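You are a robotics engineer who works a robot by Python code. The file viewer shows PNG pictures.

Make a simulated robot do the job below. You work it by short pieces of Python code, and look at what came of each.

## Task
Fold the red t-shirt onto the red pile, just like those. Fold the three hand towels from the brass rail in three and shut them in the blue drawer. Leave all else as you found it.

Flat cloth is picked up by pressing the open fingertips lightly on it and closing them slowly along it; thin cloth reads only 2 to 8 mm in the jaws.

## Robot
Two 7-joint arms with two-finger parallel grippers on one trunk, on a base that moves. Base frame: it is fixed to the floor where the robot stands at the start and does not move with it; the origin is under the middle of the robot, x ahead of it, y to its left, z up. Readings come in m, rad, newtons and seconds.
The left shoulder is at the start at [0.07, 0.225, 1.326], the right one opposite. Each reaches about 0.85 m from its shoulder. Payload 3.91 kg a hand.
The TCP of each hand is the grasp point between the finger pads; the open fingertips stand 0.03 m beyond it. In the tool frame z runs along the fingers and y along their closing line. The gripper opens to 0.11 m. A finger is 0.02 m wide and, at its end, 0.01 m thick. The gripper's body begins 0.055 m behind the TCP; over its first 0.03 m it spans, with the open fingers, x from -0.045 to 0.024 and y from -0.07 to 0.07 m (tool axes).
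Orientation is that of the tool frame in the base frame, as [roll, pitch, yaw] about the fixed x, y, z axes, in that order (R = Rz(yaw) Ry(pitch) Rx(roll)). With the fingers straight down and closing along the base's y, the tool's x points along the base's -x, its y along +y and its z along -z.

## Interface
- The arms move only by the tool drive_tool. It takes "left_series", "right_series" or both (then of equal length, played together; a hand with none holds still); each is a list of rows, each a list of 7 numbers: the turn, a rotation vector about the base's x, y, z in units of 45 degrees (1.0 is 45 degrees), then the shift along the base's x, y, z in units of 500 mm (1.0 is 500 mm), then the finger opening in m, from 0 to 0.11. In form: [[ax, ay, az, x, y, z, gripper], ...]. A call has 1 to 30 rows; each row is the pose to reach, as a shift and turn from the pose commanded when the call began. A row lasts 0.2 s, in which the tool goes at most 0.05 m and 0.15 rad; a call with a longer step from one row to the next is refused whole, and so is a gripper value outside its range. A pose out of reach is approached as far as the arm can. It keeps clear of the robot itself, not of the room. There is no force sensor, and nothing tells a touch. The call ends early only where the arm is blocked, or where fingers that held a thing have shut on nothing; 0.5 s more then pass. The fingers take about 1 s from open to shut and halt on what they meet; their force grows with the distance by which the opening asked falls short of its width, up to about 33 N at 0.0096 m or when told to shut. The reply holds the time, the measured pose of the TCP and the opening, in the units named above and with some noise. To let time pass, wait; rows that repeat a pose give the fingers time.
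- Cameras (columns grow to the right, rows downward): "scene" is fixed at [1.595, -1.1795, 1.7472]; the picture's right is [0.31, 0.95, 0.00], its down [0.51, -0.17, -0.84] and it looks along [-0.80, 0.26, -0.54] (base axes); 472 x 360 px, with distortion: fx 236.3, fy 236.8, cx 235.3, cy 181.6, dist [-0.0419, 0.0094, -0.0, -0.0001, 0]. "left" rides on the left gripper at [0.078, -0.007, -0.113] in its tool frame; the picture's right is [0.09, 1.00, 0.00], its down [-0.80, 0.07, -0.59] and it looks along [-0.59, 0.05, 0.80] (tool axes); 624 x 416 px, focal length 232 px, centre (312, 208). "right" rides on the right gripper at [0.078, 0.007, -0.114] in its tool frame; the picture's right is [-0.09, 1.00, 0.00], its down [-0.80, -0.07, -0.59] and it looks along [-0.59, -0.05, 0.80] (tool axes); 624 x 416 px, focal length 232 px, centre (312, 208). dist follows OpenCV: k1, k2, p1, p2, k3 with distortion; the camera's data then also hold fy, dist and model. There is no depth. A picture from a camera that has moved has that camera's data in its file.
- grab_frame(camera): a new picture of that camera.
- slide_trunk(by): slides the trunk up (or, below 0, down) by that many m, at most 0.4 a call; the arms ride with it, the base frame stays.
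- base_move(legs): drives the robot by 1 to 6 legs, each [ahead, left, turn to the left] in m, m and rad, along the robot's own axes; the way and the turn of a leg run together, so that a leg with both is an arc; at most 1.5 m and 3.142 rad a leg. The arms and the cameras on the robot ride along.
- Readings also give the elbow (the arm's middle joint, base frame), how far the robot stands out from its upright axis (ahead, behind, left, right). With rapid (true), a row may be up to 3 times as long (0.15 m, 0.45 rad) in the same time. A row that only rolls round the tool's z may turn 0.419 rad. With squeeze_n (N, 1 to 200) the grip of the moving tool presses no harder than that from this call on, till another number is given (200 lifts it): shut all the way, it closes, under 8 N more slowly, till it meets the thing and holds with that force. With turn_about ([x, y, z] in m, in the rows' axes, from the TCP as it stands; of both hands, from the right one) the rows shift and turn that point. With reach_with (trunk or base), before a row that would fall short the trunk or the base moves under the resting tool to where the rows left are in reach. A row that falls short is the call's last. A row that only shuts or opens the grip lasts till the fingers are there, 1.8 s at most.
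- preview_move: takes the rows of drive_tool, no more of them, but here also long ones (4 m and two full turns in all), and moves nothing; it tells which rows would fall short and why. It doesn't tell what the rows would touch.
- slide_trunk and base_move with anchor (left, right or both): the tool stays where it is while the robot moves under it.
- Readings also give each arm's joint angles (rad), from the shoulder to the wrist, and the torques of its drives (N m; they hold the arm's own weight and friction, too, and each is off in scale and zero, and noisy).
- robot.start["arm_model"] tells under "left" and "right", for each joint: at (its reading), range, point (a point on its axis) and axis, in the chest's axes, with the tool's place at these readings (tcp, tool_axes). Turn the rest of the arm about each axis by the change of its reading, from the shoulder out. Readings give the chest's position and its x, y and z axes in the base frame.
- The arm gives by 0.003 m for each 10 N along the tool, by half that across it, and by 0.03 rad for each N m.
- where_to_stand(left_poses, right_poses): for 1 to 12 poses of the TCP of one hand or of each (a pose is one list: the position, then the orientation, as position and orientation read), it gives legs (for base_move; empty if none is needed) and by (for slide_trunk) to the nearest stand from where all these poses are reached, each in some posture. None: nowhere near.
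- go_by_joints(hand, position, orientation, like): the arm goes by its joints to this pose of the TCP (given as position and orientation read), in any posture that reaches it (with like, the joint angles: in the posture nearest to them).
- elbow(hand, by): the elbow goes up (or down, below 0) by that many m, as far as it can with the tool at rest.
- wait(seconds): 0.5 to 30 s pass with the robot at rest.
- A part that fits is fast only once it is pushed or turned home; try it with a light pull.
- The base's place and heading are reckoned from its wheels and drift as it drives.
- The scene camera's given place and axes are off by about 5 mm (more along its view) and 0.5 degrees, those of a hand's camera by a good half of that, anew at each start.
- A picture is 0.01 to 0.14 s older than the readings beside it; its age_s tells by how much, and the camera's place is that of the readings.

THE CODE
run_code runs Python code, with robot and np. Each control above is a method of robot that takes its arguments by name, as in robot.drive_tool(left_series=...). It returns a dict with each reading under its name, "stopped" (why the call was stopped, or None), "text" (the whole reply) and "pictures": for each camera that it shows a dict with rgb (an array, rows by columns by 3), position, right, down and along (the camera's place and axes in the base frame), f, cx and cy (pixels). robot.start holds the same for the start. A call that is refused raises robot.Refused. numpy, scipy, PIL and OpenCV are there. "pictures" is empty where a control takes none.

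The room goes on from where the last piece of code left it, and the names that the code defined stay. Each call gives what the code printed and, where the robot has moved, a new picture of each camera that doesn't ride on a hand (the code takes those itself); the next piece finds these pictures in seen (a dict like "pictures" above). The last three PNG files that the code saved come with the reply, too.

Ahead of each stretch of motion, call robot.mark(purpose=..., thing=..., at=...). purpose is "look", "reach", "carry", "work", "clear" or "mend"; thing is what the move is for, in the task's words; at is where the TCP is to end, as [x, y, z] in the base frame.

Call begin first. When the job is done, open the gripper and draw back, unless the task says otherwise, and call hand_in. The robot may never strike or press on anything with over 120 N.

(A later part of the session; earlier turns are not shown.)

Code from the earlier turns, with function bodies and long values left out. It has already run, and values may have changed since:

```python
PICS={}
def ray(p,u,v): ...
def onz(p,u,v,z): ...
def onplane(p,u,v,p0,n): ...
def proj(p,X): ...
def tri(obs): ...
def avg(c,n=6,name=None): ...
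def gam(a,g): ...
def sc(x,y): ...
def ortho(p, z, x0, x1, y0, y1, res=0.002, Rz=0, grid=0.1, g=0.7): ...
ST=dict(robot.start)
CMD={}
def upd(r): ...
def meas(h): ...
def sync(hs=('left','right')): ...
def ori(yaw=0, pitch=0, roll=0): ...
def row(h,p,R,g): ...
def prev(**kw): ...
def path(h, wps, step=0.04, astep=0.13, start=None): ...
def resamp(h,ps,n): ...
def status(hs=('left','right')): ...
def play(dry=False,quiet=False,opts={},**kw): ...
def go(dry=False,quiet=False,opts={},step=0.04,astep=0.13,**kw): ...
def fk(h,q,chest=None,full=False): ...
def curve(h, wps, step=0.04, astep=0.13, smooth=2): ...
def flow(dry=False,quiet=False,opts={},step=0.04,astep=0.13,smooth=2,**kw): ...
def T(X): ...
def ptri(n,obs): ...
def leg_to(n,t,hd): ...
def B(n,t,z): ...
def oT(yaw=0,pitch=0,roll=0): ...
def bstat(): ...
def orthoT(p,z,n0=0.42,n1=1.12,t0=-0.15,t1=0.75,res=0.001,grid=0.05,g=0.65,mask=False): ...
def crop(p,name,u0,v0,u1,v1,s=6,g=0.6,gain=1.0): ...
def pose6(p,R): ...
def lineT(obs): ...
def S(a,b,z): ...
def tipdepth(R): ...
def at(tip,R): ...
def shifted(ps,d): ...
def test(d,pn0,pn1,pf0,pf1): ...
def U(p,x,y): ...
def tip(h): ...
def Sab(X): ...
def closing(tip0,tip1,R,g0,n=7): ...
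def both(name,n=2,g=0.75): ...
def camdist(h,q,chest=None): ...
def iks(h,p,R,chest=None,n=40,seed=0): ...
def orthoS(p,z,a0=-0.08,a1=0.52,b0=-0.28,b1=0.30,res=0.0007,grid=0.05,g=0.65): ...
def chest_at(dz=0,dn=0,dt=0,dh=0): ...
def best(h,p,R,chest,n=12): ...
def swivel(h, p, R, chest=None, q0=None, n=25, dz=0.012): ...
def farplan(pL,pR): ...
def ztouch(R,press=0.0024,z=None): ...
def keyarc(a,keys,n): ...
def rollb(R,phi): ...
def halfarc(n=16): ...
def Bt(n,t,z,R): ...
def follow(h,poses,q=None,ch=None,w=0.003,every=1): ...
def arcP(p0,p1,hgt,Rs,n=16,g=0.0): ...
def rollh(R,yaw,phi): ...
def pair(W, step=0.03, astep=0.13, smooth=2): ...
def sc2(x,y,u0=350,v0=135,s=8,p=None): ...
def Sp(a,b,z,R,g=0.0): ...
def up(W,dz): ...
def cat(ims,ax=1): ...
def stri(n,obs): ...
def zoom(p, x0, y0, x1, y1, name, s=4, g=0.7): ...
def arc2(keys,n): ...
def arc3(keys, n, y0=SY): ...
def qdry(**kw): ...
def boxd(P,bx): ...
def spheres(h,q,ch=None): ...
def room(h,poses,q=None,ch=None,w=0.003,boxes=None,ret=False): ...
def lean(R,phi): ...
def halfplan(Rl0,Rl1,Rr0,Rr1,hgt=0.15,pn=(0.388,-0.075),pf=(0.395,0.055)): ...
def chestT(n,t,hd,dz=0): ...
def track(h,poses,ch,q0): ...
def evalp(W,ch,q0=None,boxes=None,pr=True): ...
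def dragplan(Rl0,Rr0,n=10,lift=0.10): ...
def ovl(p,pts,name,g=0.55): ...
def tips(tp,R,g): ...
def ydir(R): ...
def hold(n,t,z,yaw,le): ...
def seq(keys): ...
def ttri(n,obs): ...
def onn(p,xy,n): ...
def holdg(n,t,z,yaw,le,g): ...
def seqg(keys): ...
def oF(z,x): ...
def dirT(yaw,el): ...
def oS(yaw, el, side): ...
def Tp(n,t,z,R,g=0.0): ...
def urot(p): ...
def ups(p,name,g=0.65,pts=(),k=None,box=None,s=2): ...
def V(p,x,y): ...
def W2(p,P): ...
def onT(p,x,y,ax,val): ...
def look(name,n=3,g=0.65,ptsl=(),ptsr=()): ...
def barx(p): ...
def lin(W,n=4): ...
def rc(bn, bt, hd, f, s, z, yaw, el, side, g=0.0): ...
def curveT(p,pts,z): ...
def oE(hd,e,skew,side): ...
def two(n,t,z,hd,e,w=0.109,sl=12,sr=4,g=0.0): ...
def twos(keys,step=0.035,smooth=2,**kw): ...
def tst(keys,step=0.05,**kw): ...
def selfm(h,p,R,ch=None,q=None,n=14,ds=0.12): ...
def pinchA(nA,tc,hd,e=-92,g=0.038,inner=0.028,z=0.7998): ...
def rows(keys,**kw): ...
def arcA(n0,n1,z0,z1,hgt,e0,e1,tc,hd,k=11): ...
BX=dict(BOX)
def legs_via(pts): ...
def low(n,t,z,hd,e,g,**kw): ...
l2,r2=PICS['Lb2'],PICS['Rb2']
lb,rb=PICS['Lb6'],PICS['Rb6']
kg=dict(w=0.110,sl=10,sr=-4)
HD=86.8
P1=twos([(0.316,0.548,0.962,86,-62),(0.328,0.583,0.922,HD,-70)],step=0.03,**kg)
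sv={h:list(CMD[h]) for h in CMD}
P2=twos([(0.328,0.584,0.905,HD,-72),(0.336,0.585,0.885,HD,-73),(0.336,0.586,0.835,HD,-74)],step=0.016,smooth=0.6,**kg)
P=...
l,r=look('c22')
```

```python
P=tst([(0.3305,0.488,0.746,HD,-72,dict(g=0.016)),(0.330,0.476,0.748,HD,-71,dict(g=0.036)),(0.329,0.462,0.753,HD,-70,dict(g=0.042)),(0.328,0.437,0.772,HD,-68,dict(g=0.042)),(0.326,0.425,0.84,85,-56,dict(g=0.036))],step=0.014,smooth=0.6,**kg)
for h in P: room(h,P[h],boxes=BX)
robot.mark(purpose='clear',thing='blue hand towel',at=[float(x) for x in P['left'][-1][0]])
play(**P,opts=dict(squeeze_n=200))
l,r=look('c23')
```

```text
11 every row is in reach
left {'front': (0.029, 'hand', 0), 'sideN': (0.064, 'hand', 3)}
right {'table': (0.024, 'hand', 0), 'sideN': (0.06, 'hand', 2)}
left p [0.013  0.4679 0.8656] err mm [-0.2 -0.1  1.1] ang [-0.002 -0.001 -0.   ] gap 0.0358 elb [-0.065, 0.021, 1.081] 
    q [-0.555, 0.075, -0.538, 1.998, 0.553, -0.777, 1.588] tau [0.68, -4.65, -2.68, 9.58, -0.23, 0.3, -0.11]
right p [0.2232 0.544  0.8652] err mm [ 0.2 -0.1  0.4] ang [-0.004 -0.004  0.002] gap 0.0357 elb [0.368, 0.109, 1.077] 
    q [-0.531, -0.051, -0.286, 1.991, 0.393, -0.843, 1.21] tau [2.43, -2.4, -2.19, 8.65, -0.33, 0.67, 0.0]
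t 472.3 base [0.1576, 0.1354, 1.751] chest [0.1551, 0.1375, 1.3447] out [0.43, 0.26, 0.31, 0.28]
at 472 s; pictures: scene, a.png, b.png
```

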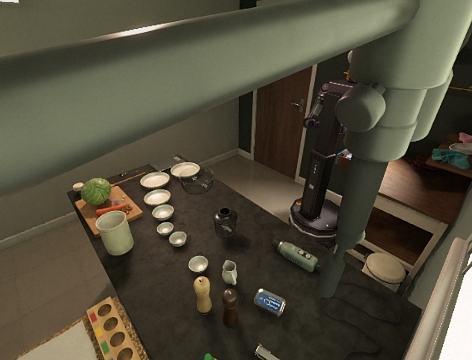

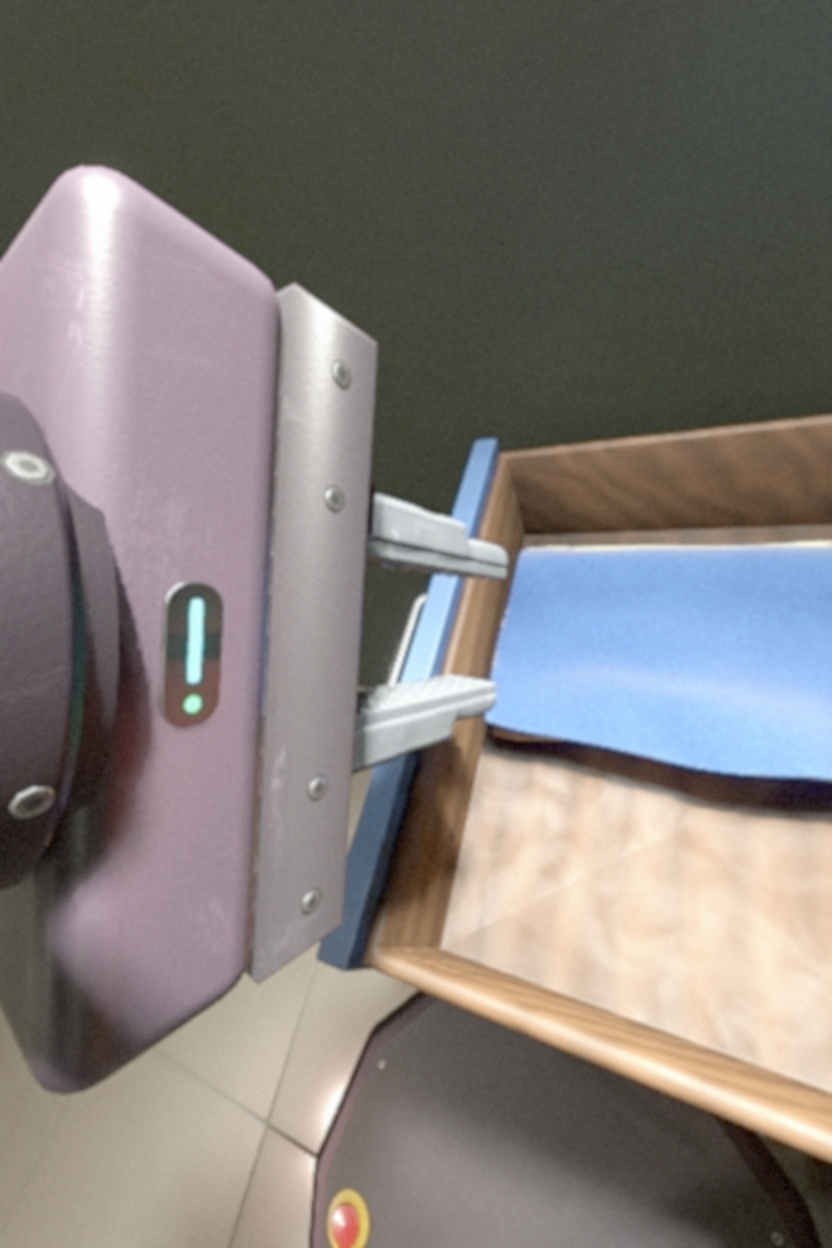

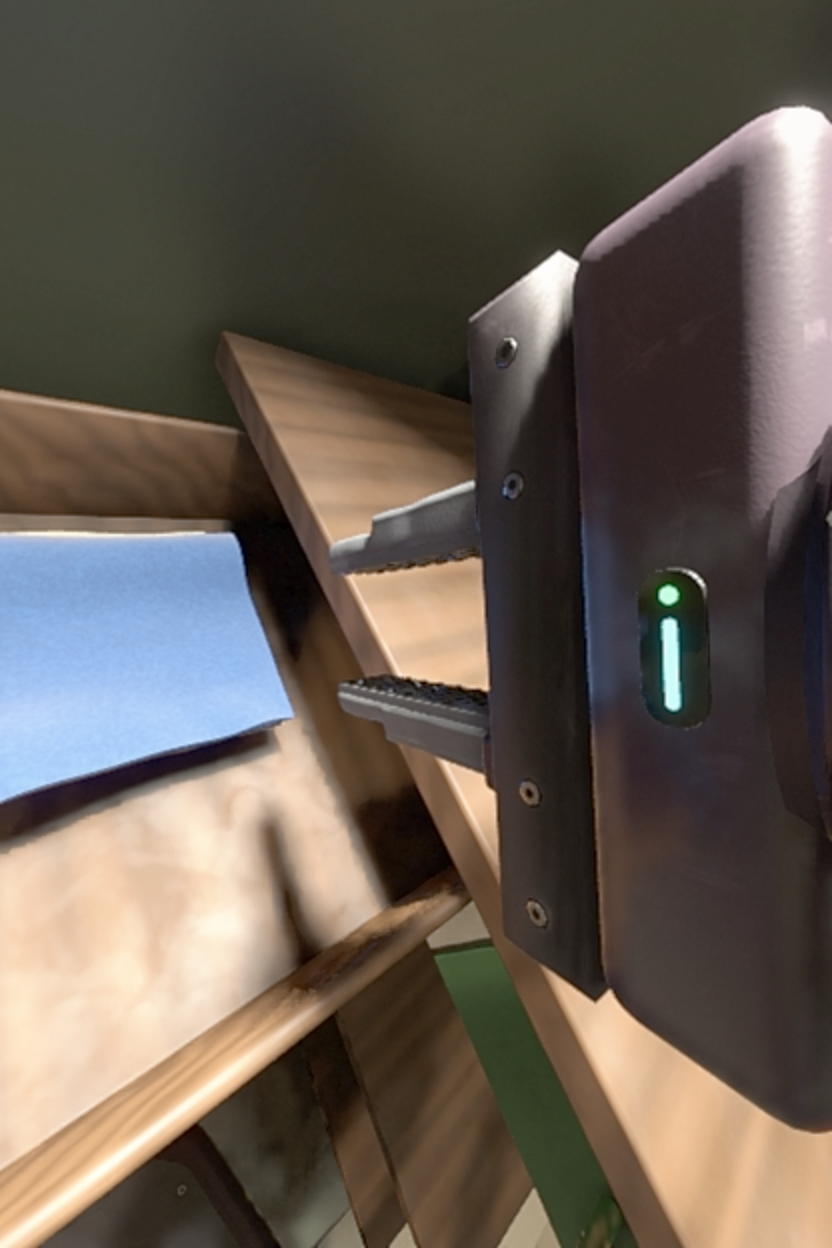

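```python
print('blue',onT(l,523,548,'z',0.71),onT(r,235,534,'z',0.71),onT(l,487,725,'z',0.705),onT(r,292,717,'z',0.705))
ttri('orange top R',[V(PICS['Lc0'],543,397),V(PICS['Lc1'],533,452),V(PICS['Lc4'],442,424)])
ttri('orange back R',[V(PICS['Lc1'],438,610),V(PICS['Lc4'],389,876)])
print('front R',onT(PICS['Lc4'],345,967,'t',0.61))
kr=dict(w=0.113,sl=6,sr=3,g=0.032)
P=tst([(0.318,0.435,0.925,82,-30),(0.313,0.475,1.03,78,6),(0.316,0.505,1.115,75.5,38)],step=0.04,**kr)
for h in P: room(h,P[h],boxes=BX)
robot.mark(purpose='reach',thing='orange hand towel',at=[float(x) for x in P['left'][-1][0]])
play(**P)
lg=leg_to(0.06,0.055,87); print(lg)
robot.mark(purpose='reach',thing='orange hand towel',at=[float(x) for x in B(-0.03,0.5,1.1)])
r=robot.base_move(legs=[lg]); upd(r); sync(); print(r['stopped']); bstat()
l,r=look('o0')
```

```text
blue [0.1939 0.5869 0.71  ] [0.483  0.5725 0.71  ] [0.187  0.4485 0.705 ] [0.4682 0.4316 0.705 ]
orange top R [0.203 0.618 1.427] [[-0.6, -0.7], [0.5, -0.7], [0.6, 2.8]]
orange back R [0.197 0.638 1.23 ] [[-0.0, -0.0], [0.0, -0.0]]
front R [0.192  0.61   1.2059]
13 every row is in reach
left {}
right {}
left p [-0.038   0.5475  1.0961] err mm [-1.1  0.5 -0.5] ang [-0.005  0.003  0.003] gap 0.0328 elb [-0.14, 0.076, 1.064] 
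    q [-0.318, 0.295, -0.606, 1.805, 0.661, 0.789, 1.684] tau [3.16, -1.86, 0.9, 9.87, 0.26, 0.74, -0.08]
right p [0.1899 0.5892 1.0966] err mm [-0.   0.3  0. ] ang [-0.    -0.003 -0.001] gap 0.0326 elb [0.374, 0.125, 1.07] 
    q [-0.473, -0.023, -0.267, 1.831, 0.061, 0.873, 1.365] tau [3.14, -3.03, -1.86, 8.96, -0.34, 1.11, -0.01]
t 476.0 base [0.1576, 0.1354, 1.751] chest [0.1546, 0.1378, 1.3452] out [0.48, 0.26, 0.37, 0.28]
[-0.02265280671145884, 0.13846283630373843, 0.20376876223364926]
None
base T [0.0598 0.053  0.    ] 86.84136160953669
left T [-0.0346  0.5013  1.0966] elbow T [-0.2412  0.0672  1.064 ]
right T [0.196 0.489 1.097] elbow T [ 0.269  -0.0052  1.07  ]
at 478 s; pictures: scene, a.png, b.png
```

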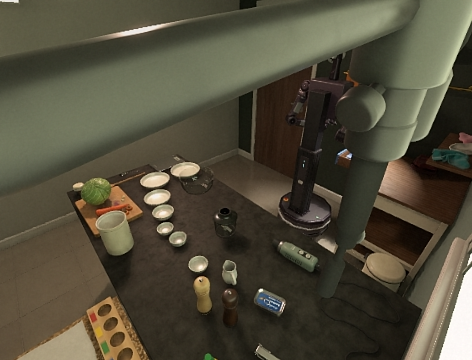

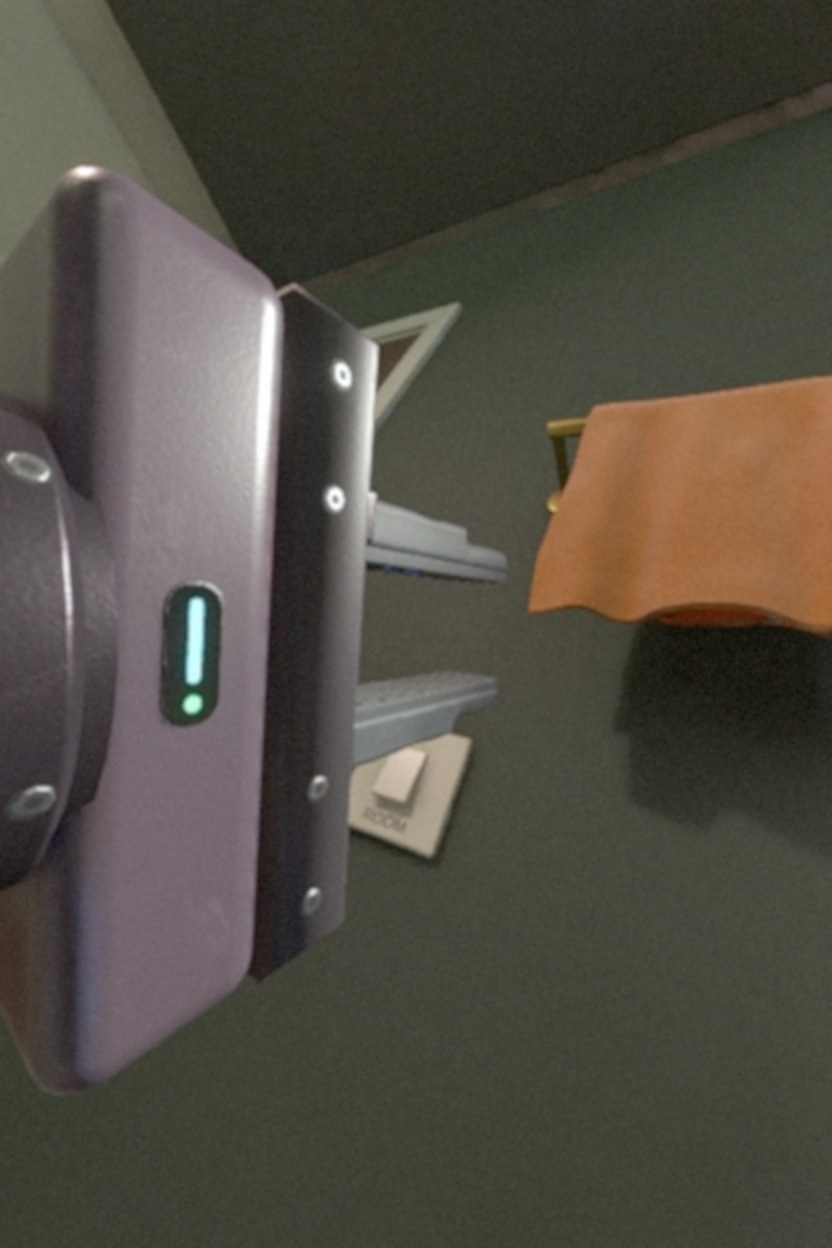

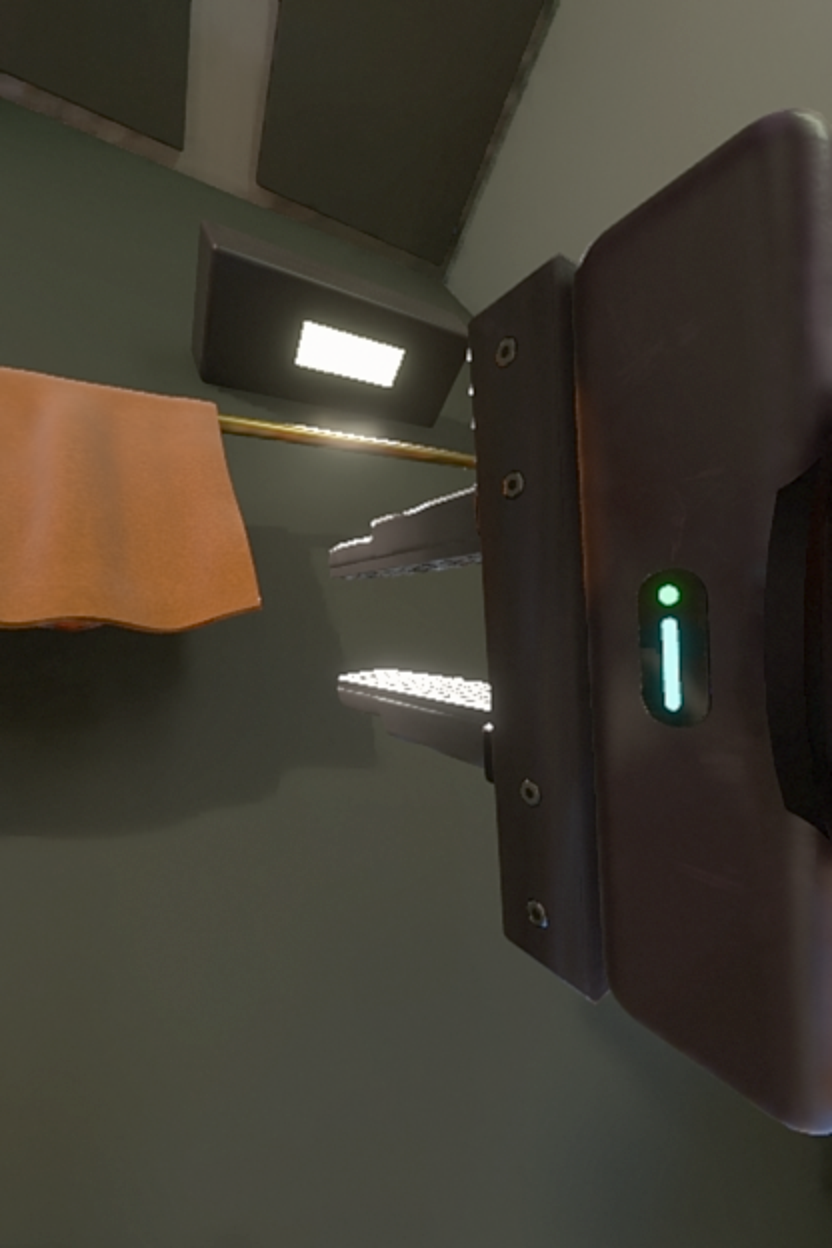

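```python
for t in (0.60,0.61,0.62,0.63,0.64): print(t,onT(l,529,611,'t',t),onT(r,260,606,'t',t))
print('top',onT(l,593,406,'t',0.63),onT(r,215,404,'t',0.618))
print('switch',onT(l,473,738,'t',0.69),onT(l,432,857,'t',0.69))
print(T(tip('left')),T(tip('right')))
ups(l,'a.png',g=0.5,box=(480,380,832,700),s=3); ups(r,'b.png',g=0.5,box=(0,360,352,680),s=3);
```

```text
0.6 [-0.0394  0.6     1.1807] [0.2001 0.6    1.1942]
0.61 [-0.0426  0.61    1.1883] [0.2041 0.61   1.2022]
0.62 [-0.0459  0.62    1.1959] [0.208  0.62   1.2103]
0.63 [-0.0491  0.63    1.2036] [0.212  0.63   1.2183]
0.64 [-0.0524  0.64    1.2112] [0.2159 0.64   1.2264]
top [-0.0507  0.63    1.4337] [0.2207 0.618  1.4314]
switch [-0.0787  0.69    1.1364] [-0.0791  0.69    1.0581]
[-0.0303  0.5246  1.115 ] [0.1956 0.5126 1.1154]
at 478 s; pictures: a.png, b.png
```

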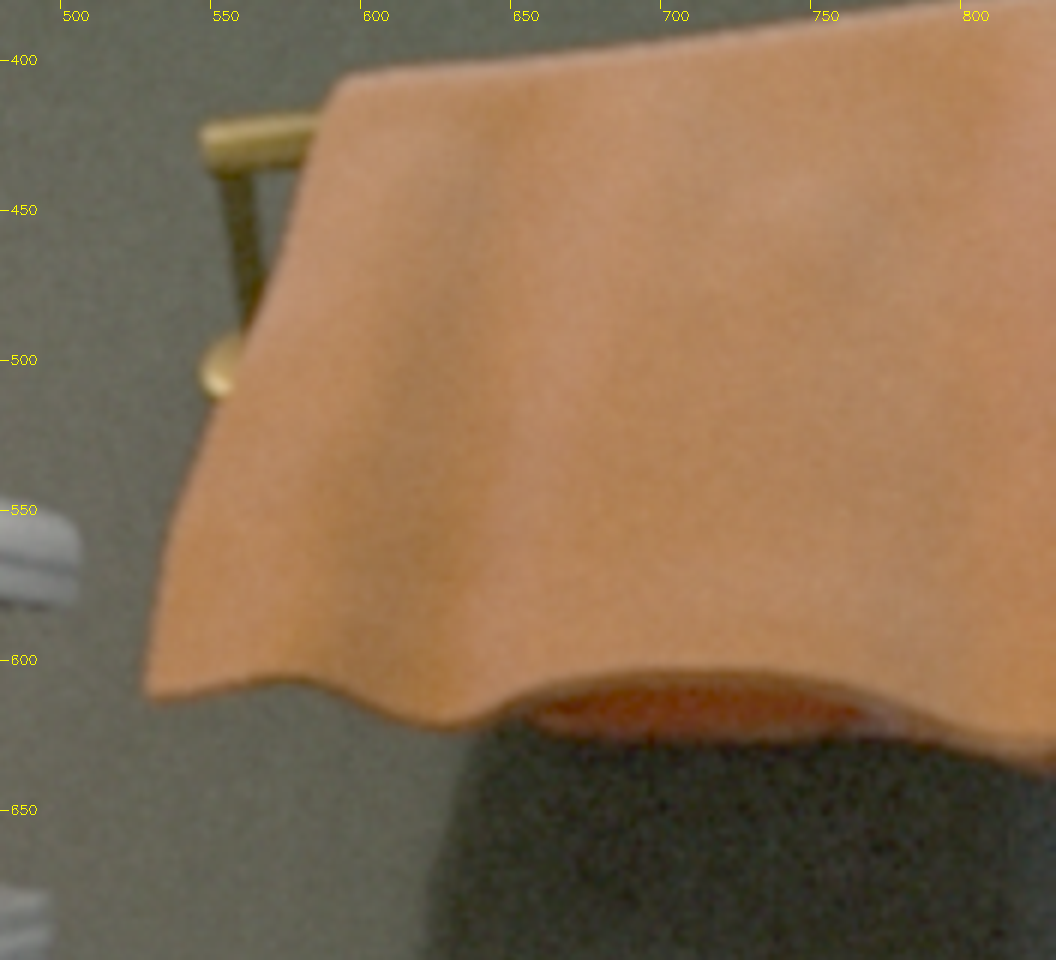

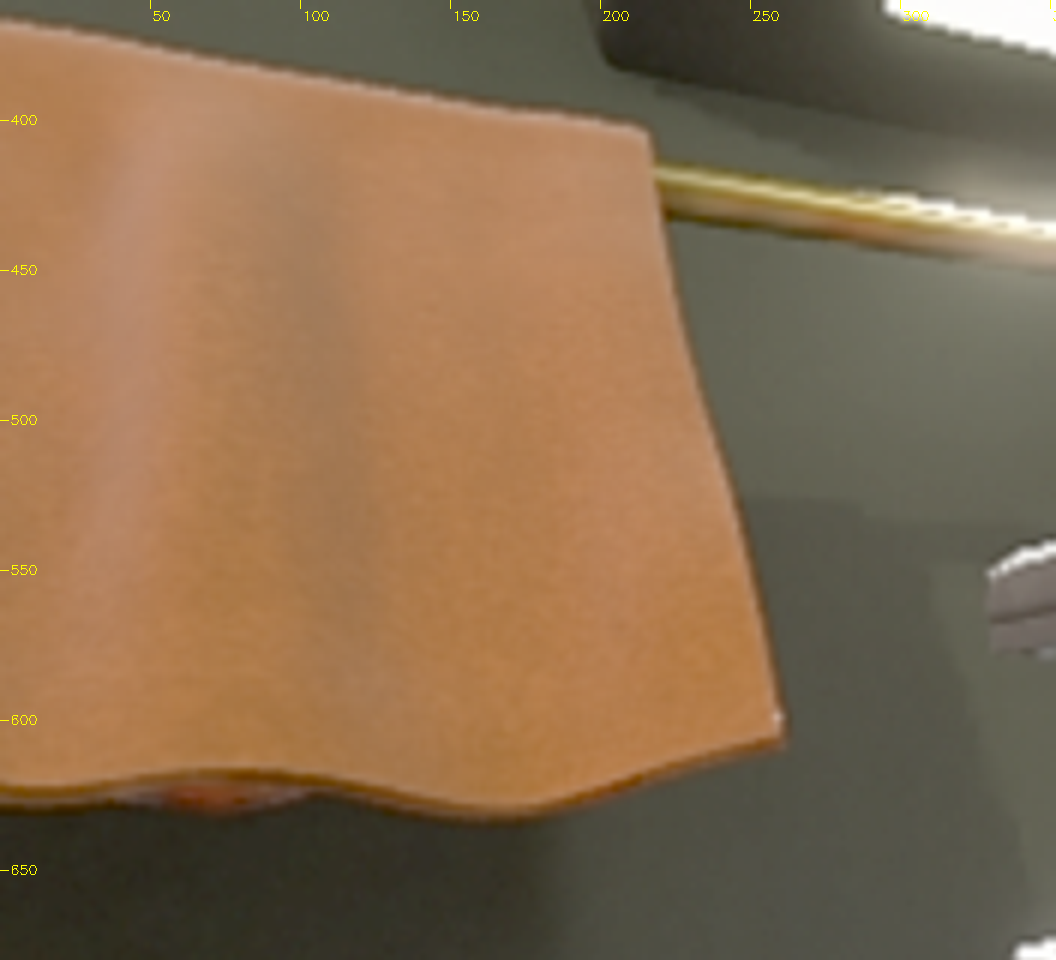

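```python
P=tst([(0.079,0.586,1.166,86.3,52)],step=0.03,w=0.107,sl=6,sr=3,g=0.034)
robot.mark(purpose='reach',thing='orange hand towel',at=[float(x) for x in P['left'][-1][0]])
play(**P)
l,r=look('o1')
ups(l,'a.png',g=0.5,box=(400,430,800,830),s=2); ups(r,'b.png',g=0.5,box=(50,430,450,830),s=2);
```

```text
3 every row is in reach
left p [-0.2714  0.5088  1.1424] err mm [ 0.6  1.4 -0.1] ang [-0.001 -0.001 -0.001] gap 0.0328 elb [-0.251, 0.044, 1.049] 
    q [-0.038, 0.192, -0.532, 1.585, 0.595, 0.939, 1.74] tau [6.35, -2.2, 1.13, 10.37, 0.42, 0.42, -0.09]
right p [-0.0673  0.5882  1.1418] err mm [ 0.9  1.5 -0.6] ang [-0.004 -0.     0.002] gap 0.0326 elb [0.198, 0.193, 1.047] 
    q [-0.147, -0.068, -0.257, 1.606, 0.044, 1.007, 1.346] tau [7.74, -3.89, -1.57, 9.68, -0.26, 0.79, 0.0]
t 479.4 base [0.0318, 0.0733, 1.952] chest [0.0278, 0.0794, 1.3452] out [0.55, 0.26, 0.34, 0.28]
at 479 s; pictures: scene, a.png, b.png
```

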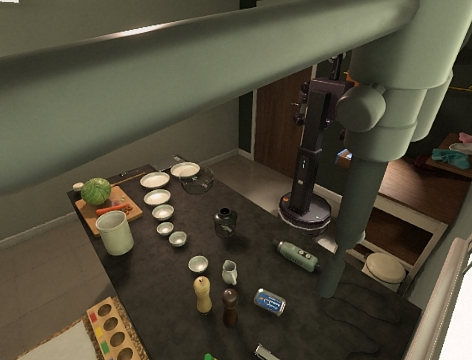

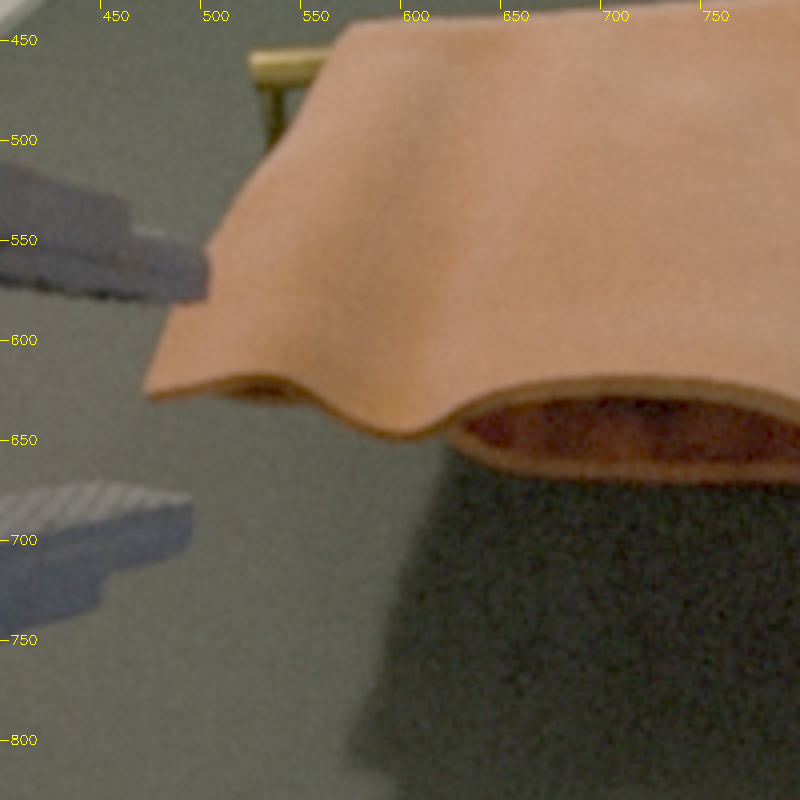

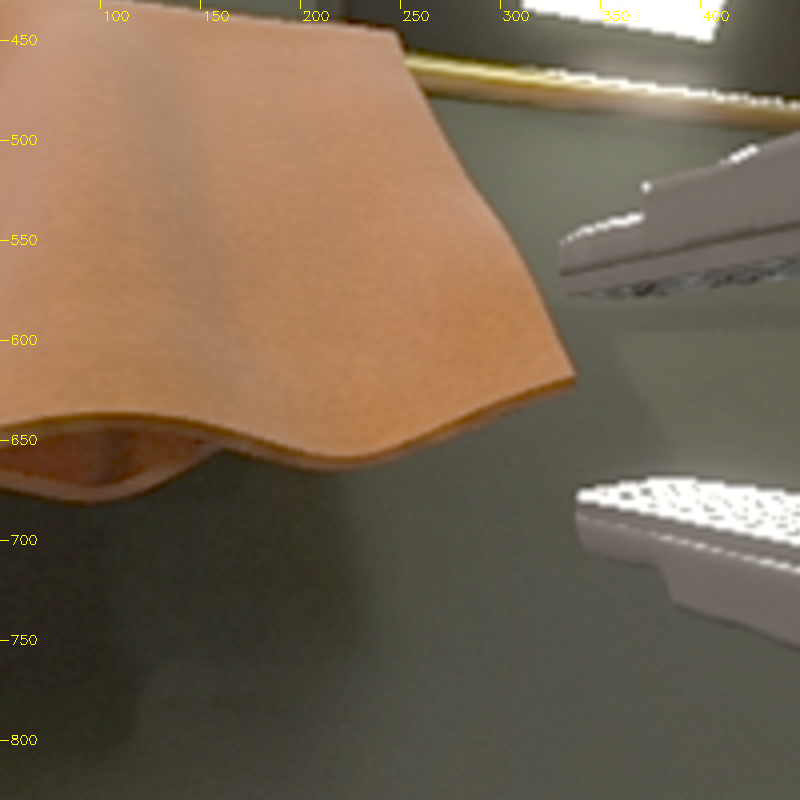

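```python
l0,r0=PICS['Lo0'],PICS['Ro0']
cL=ttri('L corner',[V(l0,529,611),V(l,473,628)])
cR=ttri('R corner',[V(r0,261,606),V(r,337,620)])
ttri('L top',[V(l0,593,406),V(l,574,443)]);ttri('R top',[V(r0,215,404),V(r,247,447)])
ttri('L bump',[V(l0,574,606),V(l,532,620)]);ttri('L dip',[V(l0,627,622),V(l,602,648)])
ttri('R dip',[V(r0,163,631),V(r,222,661)])
print('front L',[onT(l,x,y,'z',cL[2]).round(3)[:2].tolist() for x,y in [(473,628),(500,623),(532,620),(565,636),(602,648),(640,632),(700,623)]])
print('front R',[onT(r,x,y,'z',cR[2]).round(3)[:2].tolist() for x,y in [(337,620),(300,634),(270,648),(222,661),(160,645),(110,638)]])
for z in (1.22,1.23): print('back',z,[onT(l,x,y,'z',z).round(3)[:2].tolist() for x,y in [(510,627),(545,629),(650,664),(780,669)]],[onT(r,x,y,'z',z).round(3)[:2].tolist() for x,y in [(95,678),(160,654),(215,665),(300,638)]])
```

```text
L corner [-0.05   0.632  1.205] [[-0.1, -0.2], [0.1, 0.2]]
R corner [0.204 0.608 1.201] [[0.1, -0.1], [-0.1, 0.1]]
L top [-0.05   0.626  1.426] [[0.1, 0.3], [-0.1, -0.3]]
R top [0.218 0.613 1.421] [[-0.1, 0.2], [0.1, -0.2]]
L bump [-0.021  0.622  1.205] [[-0.1, -0.5], [0.1, 0.7]]
L dip [0.008 0.632 1.204] [[-0.0, -0.6], [0.0, 0.8]]
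R dip [0.155 0.624 1.197] [[-0.4, 0.9], [0.5, -1.2]]
front L [[-0.049, 0.632], [-0.036, 0.627], [-0.021, 0.622], [-0.007, 0.629], [0.008, 0.632], [0.022, 0.621], [0.041, 0.613]]
front R [[0.204, 0.608], [0.188, 0.615], [0.176, 0.622], [0.157, 0.628], [0.134, 0.617], [0.118, 0.612]]
back 1.22 [[-0.037, 0.641], [-0.019, 0.639], [0.026, 0.651], [0.071, 0.643]] [[0.114, 0.649], [0.137, 0.638], [0.16, 0.648], [0.198, 0.634]]
back 1.23 [[-0.041, 0.65], [-0.022, 0.648], [0.026, 0.66], [0.073, 0.651]] [[0.114, 0.659], [0.138, 0.647], [0.163, 0.657], [0.204, 0.643]]
at 479 s; pictures: none, as the robot has not moved
```

```python
RL=oE(86.3,52,6,-1); RR=oE(86.3,52,3,1)
W={'left':[Tp(-0.028,0.618,1.179,RL,0.036),Tp(-0.028,0.624,1.198,RL,0.036),Tp(-0.028,0.624,1.226,RL,0.036)],
   'right':[Tp(0.183,0.610,1.176,RR,0.036),Tp(0.183,0.617,1.194,RR,0.036),Tp(0.183,0.617,1.222,RR,0.036)]}
P=pair(W,step=0.016,smooth=0.6); print(qdry(**P))
robot.mark(purpose='reach',thing='orange hand towel',at=[float(x) for x in P['left'][-1][0]])
play(**P)
l,r=look('o2')
ups(l,'a.png',g=0.5,box=(330,430,730,830),s=2); ups(r,'b.png',g=0.5,box=(120,430,520,830),s=2);
```

```text
every row is in reach
left p [-0.2835  0.5351  1.2038] err mm [ 1.8 -0.3  1.3] ang [-0.    -0.003 -0.002] gap 0.0358 elb [-0.273, 0.066, 1.053] 
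    q [0.058, 0.234, -0.541, 1.682, 0.572, 0.761, 1.717] tau [7.32, -1.4, 2.11, 10.39, 0.3, 0.4, -0.14]
right p [-0.0849  0.6196  1.199 ] err mm [ 1.8 -0.3  0.6] ang [-0.004 -0.     0.002] gap 0.0357 elb [0.179, 0.218, 1.047] 
    q [-0.044, -0.094, -0.25, 1.66, 0.037, 0.846, 1.335] tau [10.59, -3.68, -1.63, 9.14, -0.25, 0.84, -0.05]
t 481.7 base [0.0318, 0.0733, 1.952] chest [0.0277, 0.0792, 1.3455] out [0.59, 0.26, 0.36, 0.28]
at 482 s; pictures: scene, a.png, b.png
```

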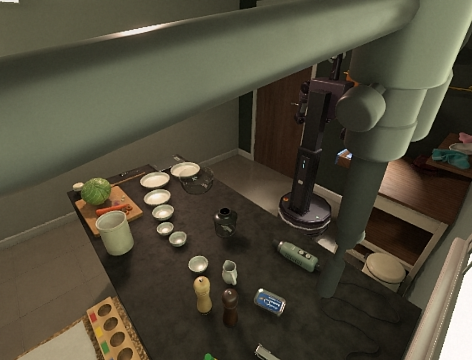

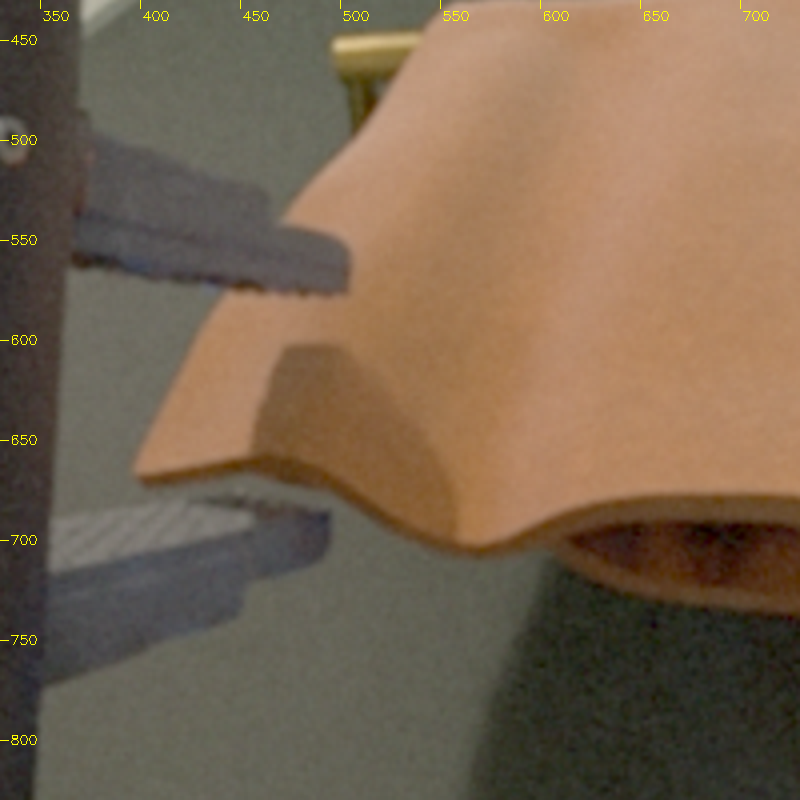

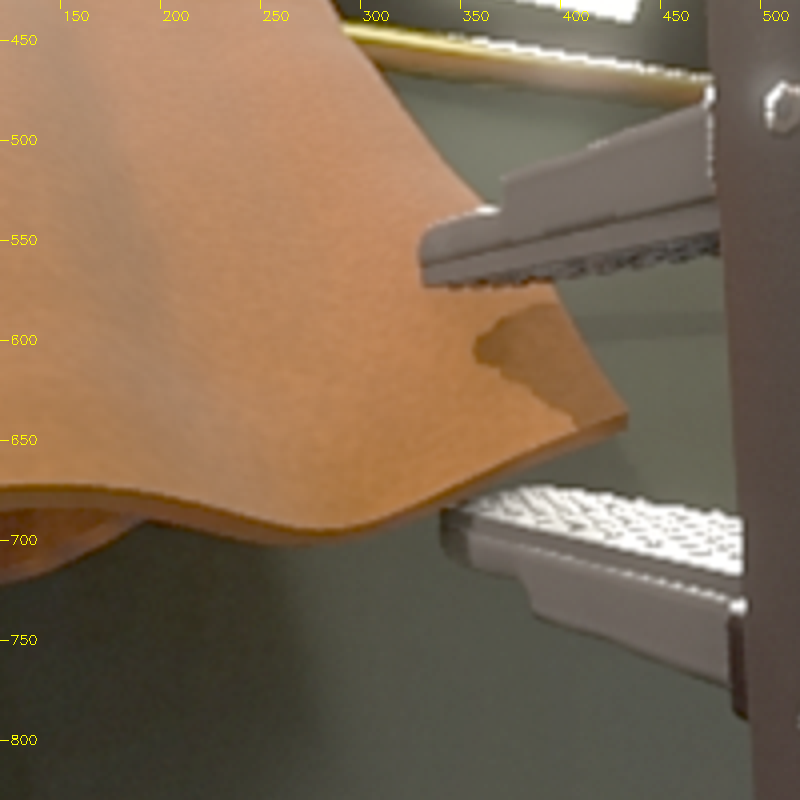

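```python
robot.mark(purpose='reach',thing='orange hand towel',at=[float(x) for x in CMD['left'][0]])
W={'left':[Tp(-0.028,0.624,1.227,RL,0.018),Tp(-0.028,0.624,1.227,RL,0.0)],'right':[Tp(0.183,0.617,1.223,RR,0.018),Tp(0.183,0.617,1.223,RR,0.0)]}
play(**W)
l,r=look('o3')
if min(ST['left_finger_gap'],ST['right_finger_gap'])>0.002:
    kb=dict(w=0.112,sl=5,sr=2)
    P=tst([(0.080,0.592,1.24,87,40,dict(w=0.107)),(0.085,0.582,1.288,87,20,dict(w=0.11)),(0.09,0.59,1.345,87,4)],step=0.035,**kb)
    robot.mark(purpose='carry',thing='orange hand towel',at=[float(x) for x in P['left'][-1][0]])
    play(**P)
    l,r=look('o4')
```

```text
left p [-0.2837  0.5346  1.2042] err mm [ 1.6 -0.8  0.7] ang [-0.002  0.002 -0.002] gap 0.0043 elb [-0.274, 0.065, 1.053] 
    q [0.058, 0.237, -0.541, 1.686, 0.571, 0.761, 1.714] tau [7.98, -1.71, 2.36, 10.06, 0.39, 0.44, -0.08]
right p [-0.0849  0.6197  1.1997] err mm [ 1.8 -0.2  0.3] ang [-0.005  0.002  0.004] gap 0.003 elb [0.178, 0.218, 1.047] 
    q [-0.044, -0.098, -0.25, 1.66, 0.037, 0.846, 1.335] tau [10.1, -3.74, -1.65, 9.53, -0.28, 0.83, -0.02]
t 488.1 base [0.0318, 0.0733, 1.952] chest [0.0276, 0.0793, 1.3455] out [0.58, 0.26, 0.36, 0.28]
7 every row is in reach
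left p [-0.2608  0.5017  1.3438] err mm [ 2.1 -0.5  0.9] ang [0.003 0.004 0.   ] gap 0.0043 elb [-0.223, 0.12, 1.052] 
    q [0.166, 0.012, -0.613, 2.45, 0.801, -0.805, 0.998] tau [7.06, -4.83, 0.81, 6.55, -1.08, 0.62, -0.09]
right p [-0.0496  0.5864  1.3436] err mm [ 2.2 -1.   0.7] ang [0.004 0.002 0.004] gap 0.0029 elb [0.164, 0.269, 1.052] 
    q [0.143, -0.054, -0.613, 2.452, 0.848, -0.757, 0.902] tau [9.47, -3.85, 0.18, 5.47, -1.09, 0.89, -0.05]
t 490.8 base [0.0318, 0.0733, 1.952] chest [0.028, 0.079, 1.3452] out [0.54, 0.26, 0.29, 0.29]
at 492 s; pictures: scene, a.png, b.png
```

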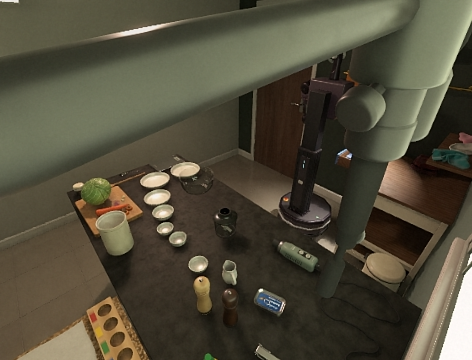

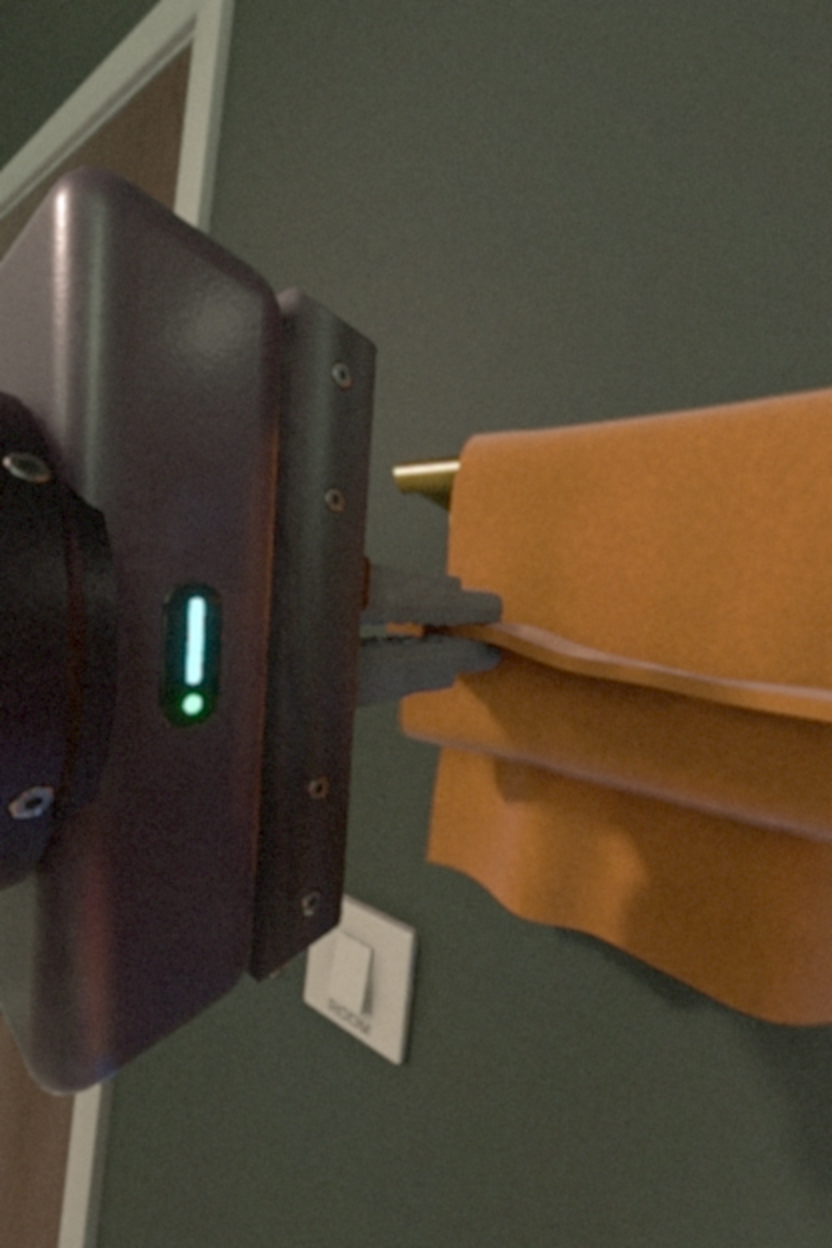

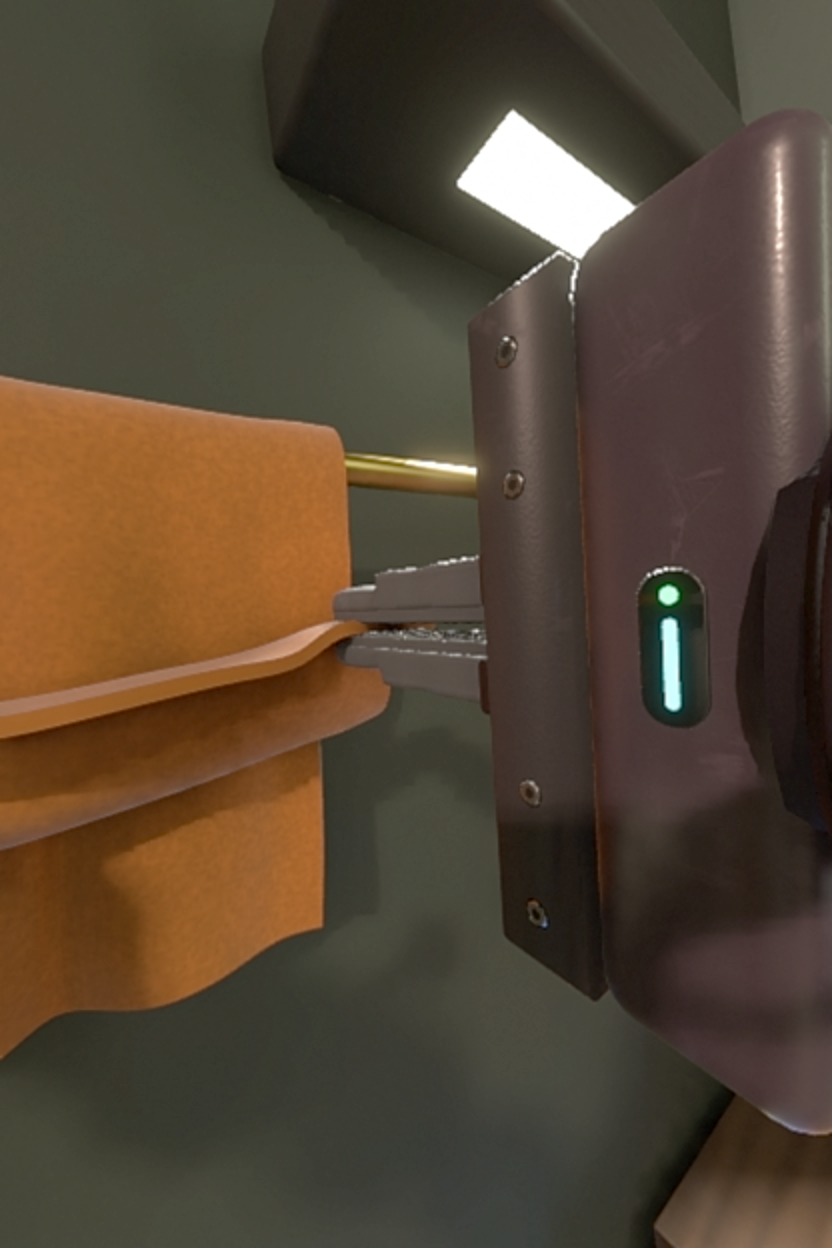

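```python
lg=legs_via([(0.035,-0.14,68),(0.11,0.08,5)]); print(lg)
robot.mark(purpose='carry',thing='orange hand towel',at=[float(x) for x in B(0.61,0.24,1.345)])
r=robot.base_move(legs=lg); upd(r); sync(); print(r['stopped']); bstat(); status()
l,r=look('o5',n=2)
```

```text
[[-0.19463707905444635, -0.01790951288216417, -0.32884379564527344], [0.2011304163992556, 0.13914101011574975, -1.0995574287564276]]
None
base T [0.1076 0.0807 0.    ] 4.679213787776643
left T [0.6033 0.2339 1.3431] elbow T [0.2269 0.3091 1.052 ]
right T [0.6225 0.0071 1.3427] elbow T [ 0.256  -0.1017  1.052 ]
left p [0.4479 0.4669 1.3431] err mm [0. 0. 0.] ang [0. 0. 0.] gap 0.0043 elb [0.075, 0.376, 1.052] 
    q [0.168, 0.009, -0.611, 2.45, 0.805, -0.81, 0.995] tau [6.73, -3.8, -0.23, 7.48, -0.98, 0.8, -0.11]
right p [0.5612 0.2695 1.3427] err mm [0. 0. 0.] ang [0. 0. 0.] gap 0.0029 elb [0.275, 0.016, 1.052] 
    q [0.148, -0.061, -0.613, 2.447, 0.857, -0.763, 0.892] tau [9.02, -3.21, -0.17, 6.07, -1.26, 1.21, -0.1]
t 496.7 base [0.0634, 0.1186, 0.518] chest [0.068, 0.123, 1.3452] out [0.54, 0.26, 0.29, 0.29]
at 498 s; pictures: scene, a.png, b.png
```

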